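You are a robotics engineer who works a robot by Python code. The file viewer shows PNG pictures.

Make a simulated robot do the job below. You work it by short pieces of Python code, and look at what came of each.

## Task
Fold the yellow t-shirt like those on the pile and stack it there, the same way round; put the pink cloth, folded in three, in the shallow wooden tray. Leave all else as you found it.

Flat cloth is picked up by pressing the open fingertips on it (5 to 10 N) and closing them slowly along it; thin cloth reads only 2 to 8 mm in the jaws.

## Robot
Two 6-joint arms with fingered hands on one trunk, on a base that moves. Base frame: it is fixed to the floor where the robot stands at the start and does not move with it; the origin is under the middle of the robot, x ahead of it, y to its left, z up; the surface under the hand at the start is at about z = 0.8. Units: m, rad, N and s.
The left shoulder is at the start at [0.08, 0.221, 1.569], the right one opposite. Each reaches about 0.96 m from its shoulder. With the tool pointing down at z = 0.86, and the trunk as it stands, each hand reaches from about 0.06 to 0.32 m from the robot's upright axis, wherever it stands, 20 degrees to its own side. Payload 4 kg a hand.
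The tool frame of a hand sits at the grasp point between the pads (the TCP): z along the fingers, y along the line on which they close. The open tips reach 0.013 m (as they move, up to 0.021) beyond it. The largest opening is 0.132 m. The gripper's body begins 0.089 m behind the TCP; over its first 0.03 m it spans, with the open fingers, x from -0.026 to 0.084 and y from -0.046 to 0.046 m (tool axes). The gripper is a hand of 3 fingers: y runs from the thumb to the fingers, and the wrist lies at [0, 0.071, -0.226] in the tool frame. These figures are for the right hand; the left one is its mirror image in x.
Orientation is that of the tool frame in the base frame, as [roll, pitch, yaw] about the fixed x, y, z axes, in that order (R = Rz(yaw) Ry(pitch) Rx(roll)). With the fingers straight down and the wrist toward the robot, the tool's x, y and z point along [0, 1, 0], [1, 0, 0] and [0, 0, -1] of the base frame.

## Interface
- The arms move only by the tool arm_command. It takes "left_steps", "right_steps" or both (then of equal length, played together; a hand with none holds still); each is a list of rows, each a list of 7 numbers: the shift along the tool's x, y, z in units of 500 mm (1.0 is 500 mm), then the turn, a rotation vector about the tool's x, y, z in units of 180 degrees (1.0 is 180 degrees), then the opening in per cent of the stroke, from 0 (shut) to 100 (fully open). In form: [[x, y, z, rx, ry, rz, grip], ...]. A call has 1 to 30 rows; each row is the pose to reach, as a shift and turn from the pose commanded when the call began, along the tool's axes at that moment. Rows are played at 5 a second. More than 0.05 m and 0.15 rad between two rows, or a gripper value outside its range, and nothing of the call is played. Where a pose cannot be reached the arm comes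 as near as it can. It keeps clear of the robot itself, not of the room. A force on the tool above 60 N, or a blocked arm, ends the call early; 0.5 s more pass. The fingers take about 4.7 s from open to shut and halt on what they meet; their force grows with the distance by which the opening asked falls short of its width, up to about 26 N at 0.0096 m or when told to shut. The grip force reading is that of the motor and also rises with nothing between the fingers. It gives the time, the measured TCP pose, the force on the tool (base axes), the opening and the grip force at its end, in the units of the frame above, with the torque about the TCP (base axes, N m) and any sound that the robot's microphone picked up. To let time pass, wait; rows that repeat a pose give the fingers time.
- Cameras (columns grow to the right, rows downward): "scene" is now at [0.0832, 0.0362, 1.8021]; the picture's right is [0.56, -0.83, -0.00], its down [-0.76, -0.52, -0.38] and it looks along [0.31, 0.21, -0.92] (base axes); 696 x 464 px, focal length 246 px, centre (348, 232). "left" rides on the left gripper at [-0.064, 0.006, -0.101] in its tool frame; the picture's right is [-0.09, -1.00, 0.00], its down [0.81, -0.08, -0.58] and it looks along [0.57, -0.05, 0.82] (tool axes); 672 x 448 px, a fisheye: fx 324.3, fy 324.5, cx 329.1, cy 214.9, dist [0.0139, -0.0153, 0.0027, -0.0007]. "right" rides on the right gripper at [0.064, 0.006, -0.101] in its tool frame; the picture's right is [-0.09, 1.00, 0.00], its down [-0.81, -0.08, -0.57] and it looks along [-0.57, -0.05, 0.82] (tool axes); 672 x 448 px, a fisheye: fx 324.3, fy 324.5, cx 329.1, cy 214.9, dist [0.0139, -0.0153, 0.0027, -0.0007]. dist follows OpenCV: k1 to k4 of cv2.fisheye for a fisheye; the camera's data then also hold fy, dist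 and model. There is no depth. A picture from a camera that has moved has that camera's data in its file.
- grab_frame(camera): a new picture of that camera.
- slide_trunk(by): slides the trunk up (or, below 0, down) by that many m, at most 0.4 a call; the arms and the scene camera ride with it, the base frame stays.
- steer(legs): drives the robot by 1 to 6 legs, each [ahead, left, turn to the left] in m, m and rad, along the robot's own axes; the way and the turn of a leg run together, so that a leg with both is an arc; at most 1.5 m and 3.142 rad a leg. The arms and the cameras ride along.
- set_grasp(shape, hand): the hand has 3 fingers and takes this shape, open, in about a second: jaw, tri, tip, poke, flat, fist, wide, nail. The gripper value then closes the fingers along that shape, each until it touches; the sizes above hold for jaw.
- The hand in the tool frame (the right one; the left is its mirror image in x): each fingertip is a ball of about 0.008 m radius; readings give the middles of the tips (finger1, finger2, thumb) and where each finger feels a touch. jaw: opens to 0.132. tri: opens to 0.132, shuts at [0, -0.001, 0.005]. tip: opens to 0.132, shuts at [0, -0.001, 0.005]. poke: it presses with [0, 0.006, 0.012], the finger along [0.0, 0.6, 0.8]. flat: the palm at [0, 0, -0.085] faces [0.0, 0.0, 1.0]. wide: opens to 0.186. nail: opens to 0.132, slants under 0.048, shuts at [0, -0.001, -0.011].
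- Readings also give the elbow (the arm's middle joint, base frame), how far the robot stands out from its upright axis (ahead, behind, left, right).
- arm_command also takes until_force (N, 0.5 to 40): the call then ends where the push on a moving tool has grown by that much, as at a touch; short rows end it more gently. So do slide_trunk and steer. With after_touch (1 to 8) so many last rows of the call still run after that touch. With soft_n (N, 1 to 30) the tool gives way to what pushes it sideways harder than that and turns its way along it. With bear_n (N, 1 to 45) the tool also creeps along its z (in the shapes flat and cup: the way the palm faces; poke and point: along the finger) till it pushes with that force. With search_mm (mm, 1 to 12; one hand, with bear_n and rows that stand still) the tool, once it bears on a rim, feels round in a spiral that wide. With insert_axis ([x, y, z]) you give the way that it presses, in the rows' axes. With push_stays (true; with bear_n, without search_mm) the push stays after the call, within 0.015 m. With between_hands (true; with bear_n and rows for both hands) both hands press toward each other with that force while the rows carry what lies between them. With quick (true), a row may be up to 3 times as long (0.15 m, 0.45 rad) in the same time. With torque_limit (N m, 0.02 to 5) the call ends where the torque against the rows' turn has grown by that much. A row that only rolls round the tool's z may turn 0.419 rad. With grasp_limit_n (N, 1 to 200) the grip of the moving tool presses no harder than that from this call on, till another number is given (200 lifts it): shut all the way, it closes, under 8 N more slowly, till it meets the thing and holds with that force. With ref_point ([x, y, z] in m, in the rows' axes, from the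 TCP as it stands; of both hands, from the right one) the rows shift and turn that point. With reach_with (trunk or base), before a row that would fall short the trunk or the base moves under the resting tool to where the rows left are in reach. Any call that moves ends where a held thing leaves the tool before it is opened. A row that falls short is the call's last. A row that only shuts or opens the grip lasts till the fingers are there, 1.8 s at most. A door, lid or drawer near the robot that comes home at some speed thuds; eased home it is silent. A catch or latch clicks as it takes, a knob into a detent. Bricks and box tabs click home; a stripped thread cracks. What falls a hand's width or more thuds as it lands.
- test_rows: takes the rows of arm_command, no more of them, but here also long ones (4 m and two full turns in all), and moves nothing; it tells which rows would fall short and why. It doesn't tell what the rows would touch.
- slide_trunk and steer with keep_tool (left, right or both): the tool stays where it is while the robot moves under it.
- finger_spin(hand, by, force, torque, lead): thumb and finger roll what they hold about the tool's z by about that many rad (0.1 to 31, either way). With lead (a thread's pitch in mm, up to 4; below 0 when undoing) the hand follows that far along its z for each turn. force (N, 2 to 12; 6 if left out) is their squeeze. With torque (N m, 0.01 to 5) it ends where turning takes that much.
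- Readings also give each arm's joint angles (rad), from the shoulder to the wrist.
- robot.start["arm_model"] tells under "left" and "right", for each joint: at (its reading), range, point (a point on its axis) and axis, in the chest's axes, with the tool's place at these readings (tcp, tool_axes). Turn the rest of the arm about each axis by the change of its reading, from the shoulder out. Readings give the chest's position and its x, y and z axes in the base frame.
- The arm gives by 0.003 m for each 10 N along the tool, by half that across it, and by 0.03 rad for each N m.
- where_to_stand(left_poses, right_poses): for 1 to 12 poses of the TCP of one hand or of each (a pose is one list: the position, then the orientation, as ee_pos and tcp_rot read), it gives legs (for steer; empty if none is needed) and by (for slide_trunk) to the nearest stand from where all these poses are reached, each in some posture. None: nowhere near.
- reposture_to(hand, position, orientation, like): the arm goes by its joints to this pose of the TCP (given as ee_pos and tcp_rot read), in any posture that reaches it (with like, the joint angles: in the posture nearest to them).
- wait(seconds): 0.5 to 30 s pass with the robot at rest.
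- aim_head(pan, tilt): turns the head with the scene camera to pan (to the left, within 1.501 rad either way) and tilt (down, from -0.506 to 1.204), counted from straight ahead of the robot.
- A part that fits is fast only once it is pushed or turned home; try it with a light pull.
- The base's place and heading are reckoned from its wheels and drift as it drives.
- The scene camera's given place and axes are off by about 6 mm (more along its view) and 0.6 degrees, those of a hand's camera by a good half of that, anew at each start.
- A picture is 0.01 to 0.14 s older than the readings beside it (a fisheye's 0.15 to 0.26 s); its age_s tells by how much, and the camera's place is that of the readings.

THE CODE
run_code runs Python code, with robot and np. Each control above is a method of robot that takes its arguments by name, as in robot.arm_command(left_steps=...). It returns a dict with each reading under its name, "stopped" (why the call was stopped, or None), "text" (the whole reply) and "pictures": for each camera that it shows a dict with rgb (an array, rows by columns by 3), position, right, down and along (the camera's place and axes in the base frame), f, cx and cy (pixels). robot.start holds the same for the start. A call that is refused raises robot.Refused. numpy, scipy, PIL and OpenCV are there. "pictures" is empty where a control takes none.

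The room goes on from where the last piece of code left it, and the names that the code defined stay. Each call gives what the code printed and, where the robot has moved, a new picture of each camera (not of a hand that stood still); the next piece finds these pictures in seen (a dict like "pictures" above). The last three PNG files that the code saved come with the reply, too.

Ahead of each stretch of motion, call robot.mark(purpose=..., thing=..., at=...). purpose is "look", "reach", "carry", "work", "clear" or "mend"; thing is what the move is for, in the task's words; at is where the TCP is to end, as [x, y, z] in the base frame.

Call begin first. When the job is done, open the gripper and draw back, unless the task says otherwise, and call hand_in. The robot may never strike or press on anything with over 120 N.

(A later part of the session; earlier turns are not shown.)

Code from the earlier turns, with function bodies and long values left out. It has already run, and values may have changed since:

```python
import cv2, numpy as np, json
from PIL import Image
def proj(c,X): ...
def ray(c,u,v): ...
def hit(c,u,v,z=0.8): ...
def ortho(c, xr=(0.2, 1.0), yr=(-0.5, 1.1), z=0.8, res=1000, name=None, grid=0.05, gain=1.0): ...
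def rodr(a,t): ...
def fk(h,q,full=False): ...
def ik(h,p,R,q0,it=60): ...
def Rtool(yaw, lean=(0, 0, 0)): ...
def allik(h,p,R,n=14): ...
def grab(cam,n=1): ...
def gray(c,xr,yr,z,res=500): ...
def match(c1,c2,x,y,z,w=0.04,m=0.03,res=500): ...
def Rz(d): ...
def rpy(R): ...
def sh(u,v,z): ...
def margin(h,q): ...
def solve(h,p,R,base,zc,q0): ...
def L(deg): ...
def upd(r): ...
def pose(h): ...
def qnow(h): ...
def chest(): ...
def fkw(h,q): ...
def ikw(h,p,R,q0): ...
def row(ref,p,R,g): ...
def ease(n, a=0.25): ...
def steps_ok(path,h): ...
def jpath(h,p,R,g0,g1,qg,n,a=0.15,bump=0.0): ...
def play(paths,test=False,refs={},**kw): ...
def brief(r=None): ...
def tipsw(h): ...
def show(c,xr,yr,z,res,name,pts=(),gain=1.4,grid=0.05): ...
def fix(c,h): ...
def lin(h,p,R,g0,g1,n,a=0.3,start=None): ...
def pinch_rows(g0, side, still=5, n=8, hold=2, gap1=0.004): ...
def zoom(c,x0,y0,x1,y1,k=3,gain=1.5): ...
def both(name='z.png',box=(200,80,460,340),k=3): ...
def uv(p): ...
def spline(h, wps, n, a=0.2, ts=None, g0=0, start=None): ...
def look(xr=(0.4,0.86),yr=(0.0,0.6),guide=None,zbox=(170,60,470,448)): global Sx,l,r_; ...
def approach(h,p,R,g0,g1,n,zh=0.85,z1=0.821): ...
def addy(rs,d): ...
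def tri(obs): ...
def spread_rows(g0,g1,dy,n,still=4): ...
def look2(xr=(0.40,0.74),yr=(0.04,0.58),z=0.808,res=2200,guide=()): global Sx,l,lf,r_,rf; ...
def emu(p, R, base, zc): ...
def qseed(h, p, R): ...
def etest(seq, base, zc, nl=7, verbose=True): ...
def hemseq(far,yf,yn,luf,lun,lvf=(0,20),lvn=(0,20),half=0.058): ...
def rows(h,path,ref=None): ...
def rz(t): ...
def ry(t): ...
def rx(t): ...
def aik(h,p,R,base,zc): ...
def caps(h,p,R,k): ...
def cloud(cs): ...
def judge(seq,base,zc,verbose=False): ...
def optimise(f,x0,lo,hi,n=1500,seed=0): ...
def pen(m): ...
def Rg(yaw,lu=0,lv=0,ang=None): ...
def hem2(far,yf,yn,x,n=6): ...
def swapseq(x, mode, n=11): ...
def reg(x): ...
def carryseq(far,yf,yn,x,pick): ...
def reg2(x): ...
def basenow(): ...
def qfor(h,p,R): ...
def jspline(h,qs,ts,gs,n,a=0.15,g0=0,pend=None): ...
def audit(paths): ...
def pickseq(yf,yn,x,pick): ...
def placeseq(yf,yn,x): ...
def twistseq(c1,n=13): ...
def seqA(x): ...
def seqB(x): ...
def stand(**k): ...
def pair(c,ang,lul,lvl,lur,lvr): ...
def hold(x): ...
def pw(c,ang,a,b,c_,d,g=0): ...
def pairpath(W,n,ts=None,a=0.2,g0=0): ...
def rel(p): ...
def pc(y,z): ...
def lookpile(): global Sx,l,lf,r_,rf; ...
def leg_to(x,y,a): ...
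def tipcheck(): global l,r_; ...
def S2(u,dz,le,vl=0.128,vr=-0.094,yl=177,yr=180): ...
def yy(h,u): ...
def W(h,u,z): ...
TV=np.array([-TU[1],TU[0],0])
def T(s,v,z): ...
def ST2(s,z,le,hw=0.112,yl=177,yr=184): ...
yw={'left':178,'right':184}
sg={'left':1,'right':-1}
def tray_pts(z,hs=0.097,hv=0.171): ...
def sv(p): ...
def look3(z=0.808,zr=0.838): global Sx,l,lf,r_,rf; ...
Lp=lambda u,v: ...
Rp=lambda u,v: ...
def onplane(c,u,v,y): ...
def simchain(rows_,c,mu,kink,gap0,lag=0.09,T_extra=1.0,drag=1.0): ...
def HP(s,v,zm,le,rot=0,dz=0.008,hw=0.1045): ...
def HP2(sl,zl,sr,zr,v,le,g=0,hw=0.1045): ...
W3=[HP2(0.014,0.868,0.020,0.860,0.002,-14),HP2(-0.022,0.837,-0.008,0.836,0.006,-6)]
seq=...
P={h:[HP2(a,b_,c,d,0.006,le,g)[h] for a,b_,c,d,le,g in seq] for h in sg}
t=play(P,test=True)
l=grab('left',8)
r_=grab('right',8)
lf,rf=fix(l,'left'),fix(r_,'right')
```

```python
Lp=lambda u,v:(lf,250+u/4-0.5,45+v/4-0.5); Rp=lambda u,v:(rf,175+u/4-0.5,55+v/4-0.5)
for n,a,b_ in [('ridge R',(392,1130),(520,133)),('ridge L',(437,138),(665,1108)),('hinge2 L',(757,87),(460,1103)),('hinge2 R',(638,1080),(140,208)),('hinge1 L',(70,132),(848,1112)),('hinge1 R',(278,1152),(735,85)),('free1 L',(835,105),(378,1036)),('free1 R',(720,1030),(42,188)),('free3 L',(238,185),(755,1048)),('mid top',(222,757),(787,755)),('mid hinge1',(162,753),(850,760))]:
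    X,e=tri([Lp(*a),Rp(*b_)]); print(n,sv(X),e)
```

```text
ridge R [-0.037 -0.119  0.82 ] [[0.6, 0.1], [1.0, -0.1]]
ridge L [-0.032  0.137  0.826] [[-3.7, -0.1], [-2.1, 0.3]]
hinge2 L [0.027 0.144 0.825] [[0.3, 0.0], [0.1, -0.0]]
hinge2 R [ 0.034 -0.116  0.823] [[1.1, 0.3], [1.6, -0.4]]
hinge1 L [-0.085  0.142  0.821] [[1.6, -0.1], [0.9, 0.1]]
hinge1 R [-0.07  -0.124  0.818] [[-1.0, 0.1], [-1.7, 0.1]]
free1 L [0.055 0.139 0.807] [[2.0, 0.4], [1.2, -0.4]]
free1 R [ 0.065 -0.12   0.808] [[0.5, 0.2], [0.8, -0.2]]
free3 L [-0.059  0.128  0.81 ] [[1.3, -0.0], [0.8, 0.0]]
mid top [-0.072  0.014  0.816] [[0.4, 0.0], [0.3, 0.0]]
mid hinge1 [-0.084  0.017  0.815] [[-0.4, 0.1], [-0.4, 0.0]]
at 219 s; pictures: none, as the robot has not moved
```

```python
tg={'left':np.array([0.645,0.93,1.03]),'right':np.array([0.635,0.57,1.03])}
P={h:lin(h,tg[h],Rtool(yw[h]-(4 if h=='left' else 6),TV*-12),46,100,13,a=0.35) for h in tg}
P={h:[(p,R,min(100,46+4.3*(k+1))) for k,(p,R,g) in enumerate(P[h])] for h in P}
audit(P); t=play(P,test=True); print(t[:260]); assert t.startswith('every')
robot.mark(purpose='clear',thing='pink cloth',at=[0.64,0.75,1.03])
play(P); brief()
robot.mark(purpose='look',thing='yellow t-shirt',at=[0.64,0.75,1.03])
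upd(robot.aim_head(pan=0.0,tilt=1.1))
Sx=grab('scene',8)
show(Sx,(0.52,0.92),(-0.38,0.06),0.88,2400,'o1.png',grid=0.05); show(Sx,(0.66,0.98),(0.58,1.04),0.815,2200,'o2.png',tray_pts(0.815),grid=0.05)
Image.fromarray(Sx['rgb']).resize((1392,928),Image.BICUBIC).point(lambda v:min(255,v*1.3)).save('z.png')
```

```text
clear [0.069 0.075 0.084 0.097 0.114 0.131 0.149 0.166 0.179 0.19  0.196 0.2   0.201]
low {'left': array([0.907, 0.911, 0.917, 0.926, 0.937, 0.948, 0.96 , 0.971, 0.982, 0.991, 0.997, 1.001, 1.002]), 'right': array([0.907, 0.91 , 0.916, 0.925, 0.936, 0.948, 0.96 , 0.971, 0.982, 0.991, 0.997, 1.001, 1.002])}
steps [array([0.017, 0.009]), array([0.026, 0.012])]
every row is in reach
left fingertips at the last pose, as now bent (base frame): [[0.609, 0.946, 1.017], [0.607, 0.922, 1.016], [0.683, 0.926, 1.034]]
right fingertips at the last pose, as now bent (base frame): [[0.599, 0.56, 1.017], [0.6, 0.584, 1.018], [0.
t 222.3 stopped None chest [0.2129, 0.5815, 1.4686] base [0.2104, 0.5818, 0.077]
left [0.6443, 0.9301, 1.03] [-2.939, 0.039, -1.667] F [-0.5, 0.4, 0.1] gap 0.1318 gf 0.1 q [ 0.374 -0.175  2.29   0.417 -1.306  2.634] 
    tips [[-0.0123, 0.0742, 0.0052], [0.0116, 0.0739, 0.0045], [-0.0006, -0.0748, 0.0038]]
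right [0.6358, 0.57, 1.0303] [-2.937, 0.024, -1.601] F [-0.9, 0.2, -0.1] gap 0.1318 gf 0.0 q [-0.679 -0.159  2.274 -0.588 -1.41  -2.461] 
    tips [[0.0122, 0.0746, 0.0063], [-0.0116, 0.0743, 0.006], [-0.0006, -0.0751, 0.0043]]
at 224 s; pictures: scene, right, left, o1.png, o2.png, z.png
```

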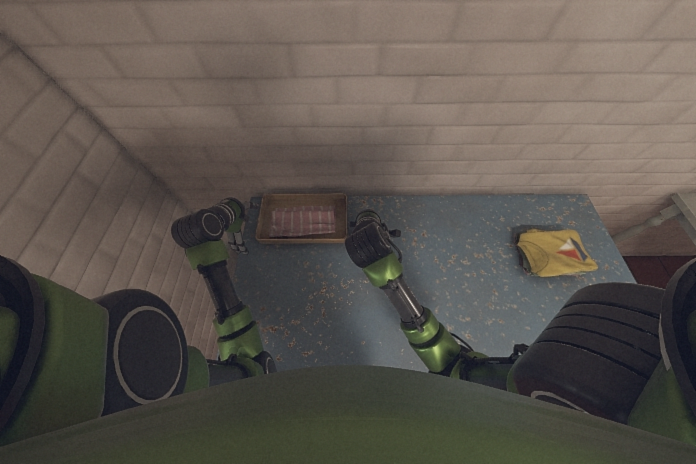

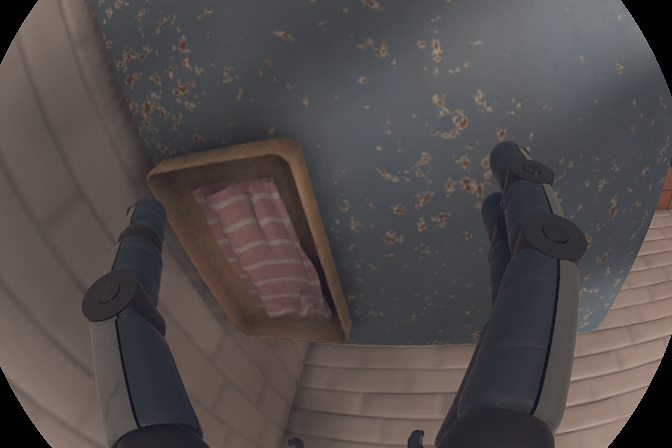

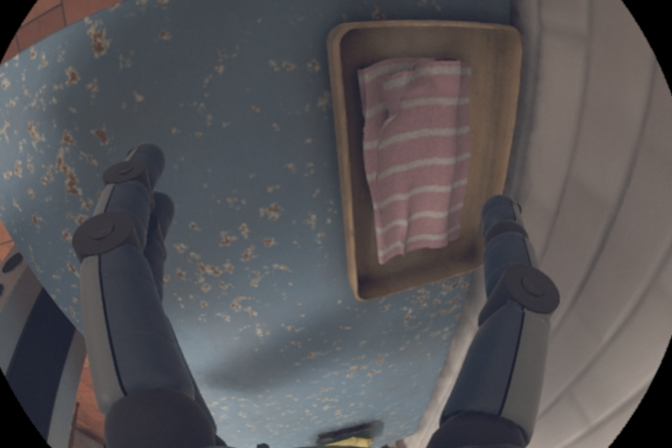

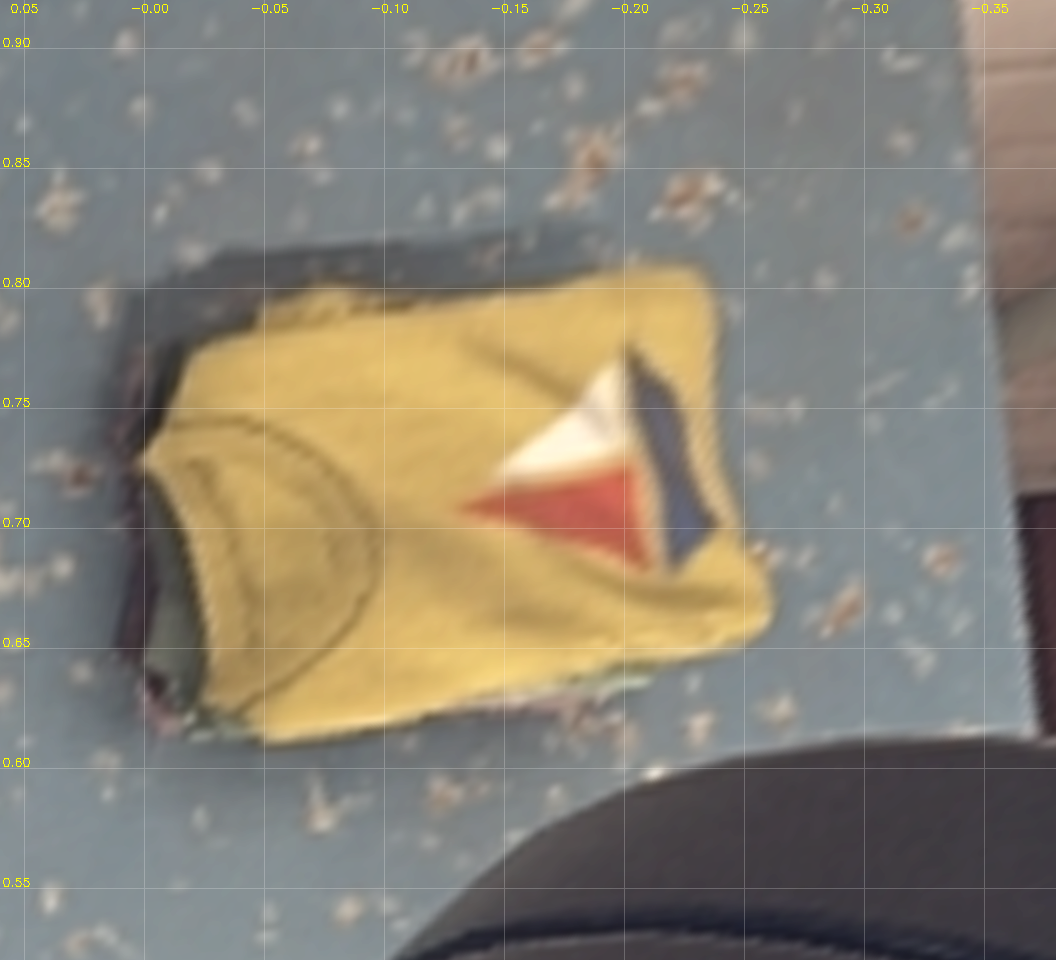

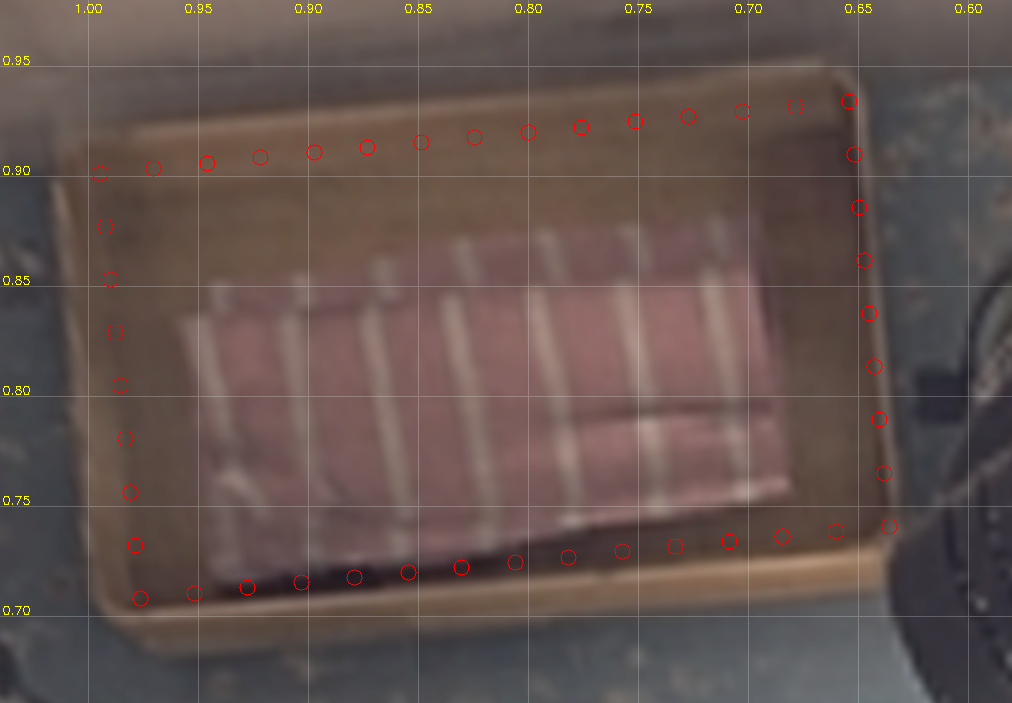

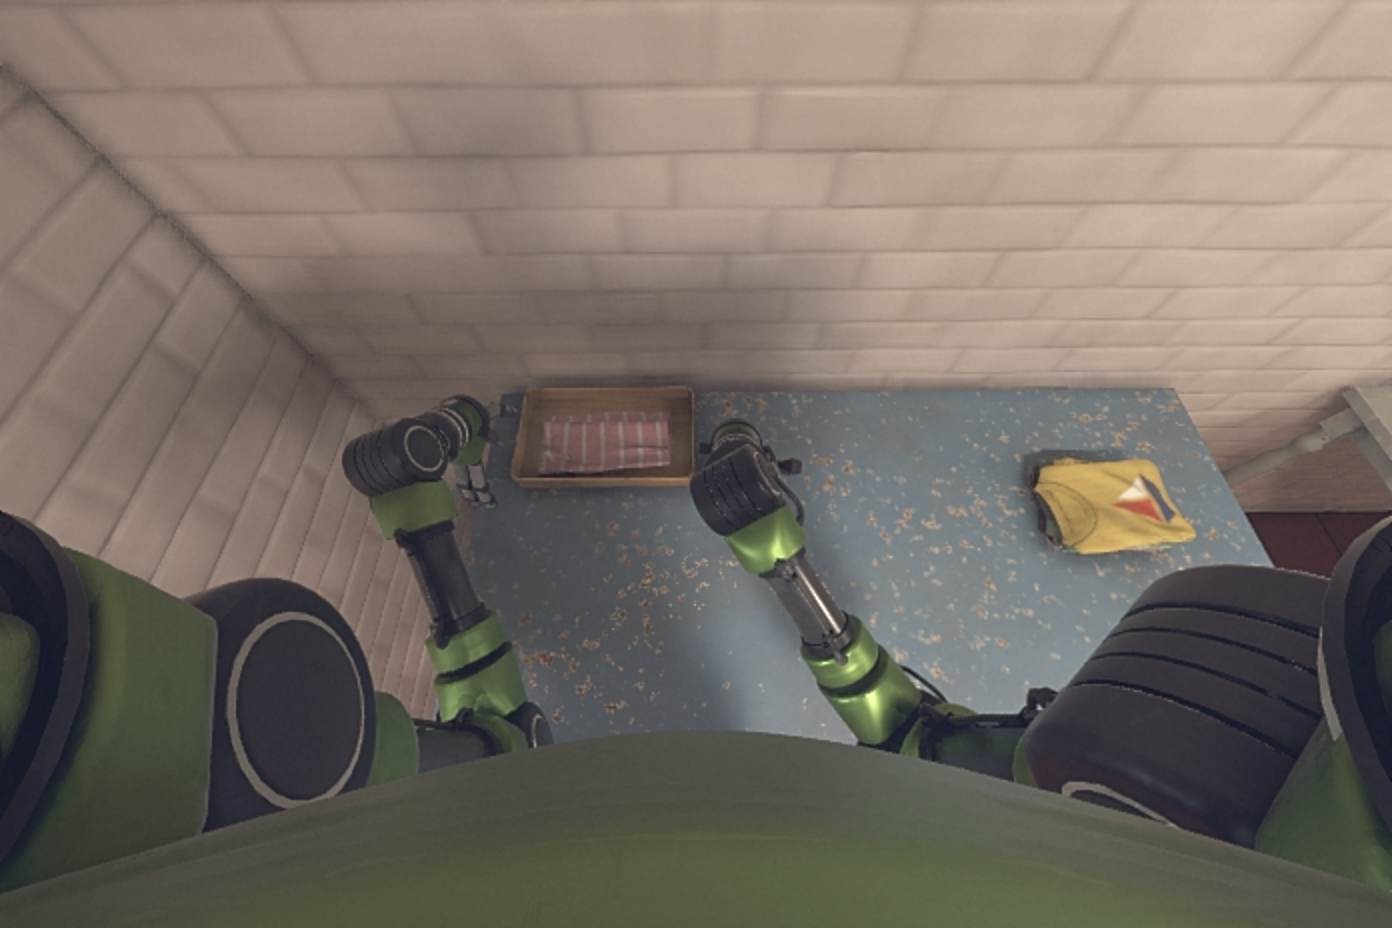

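Request:
hand_in()

```text
Handed in.
```

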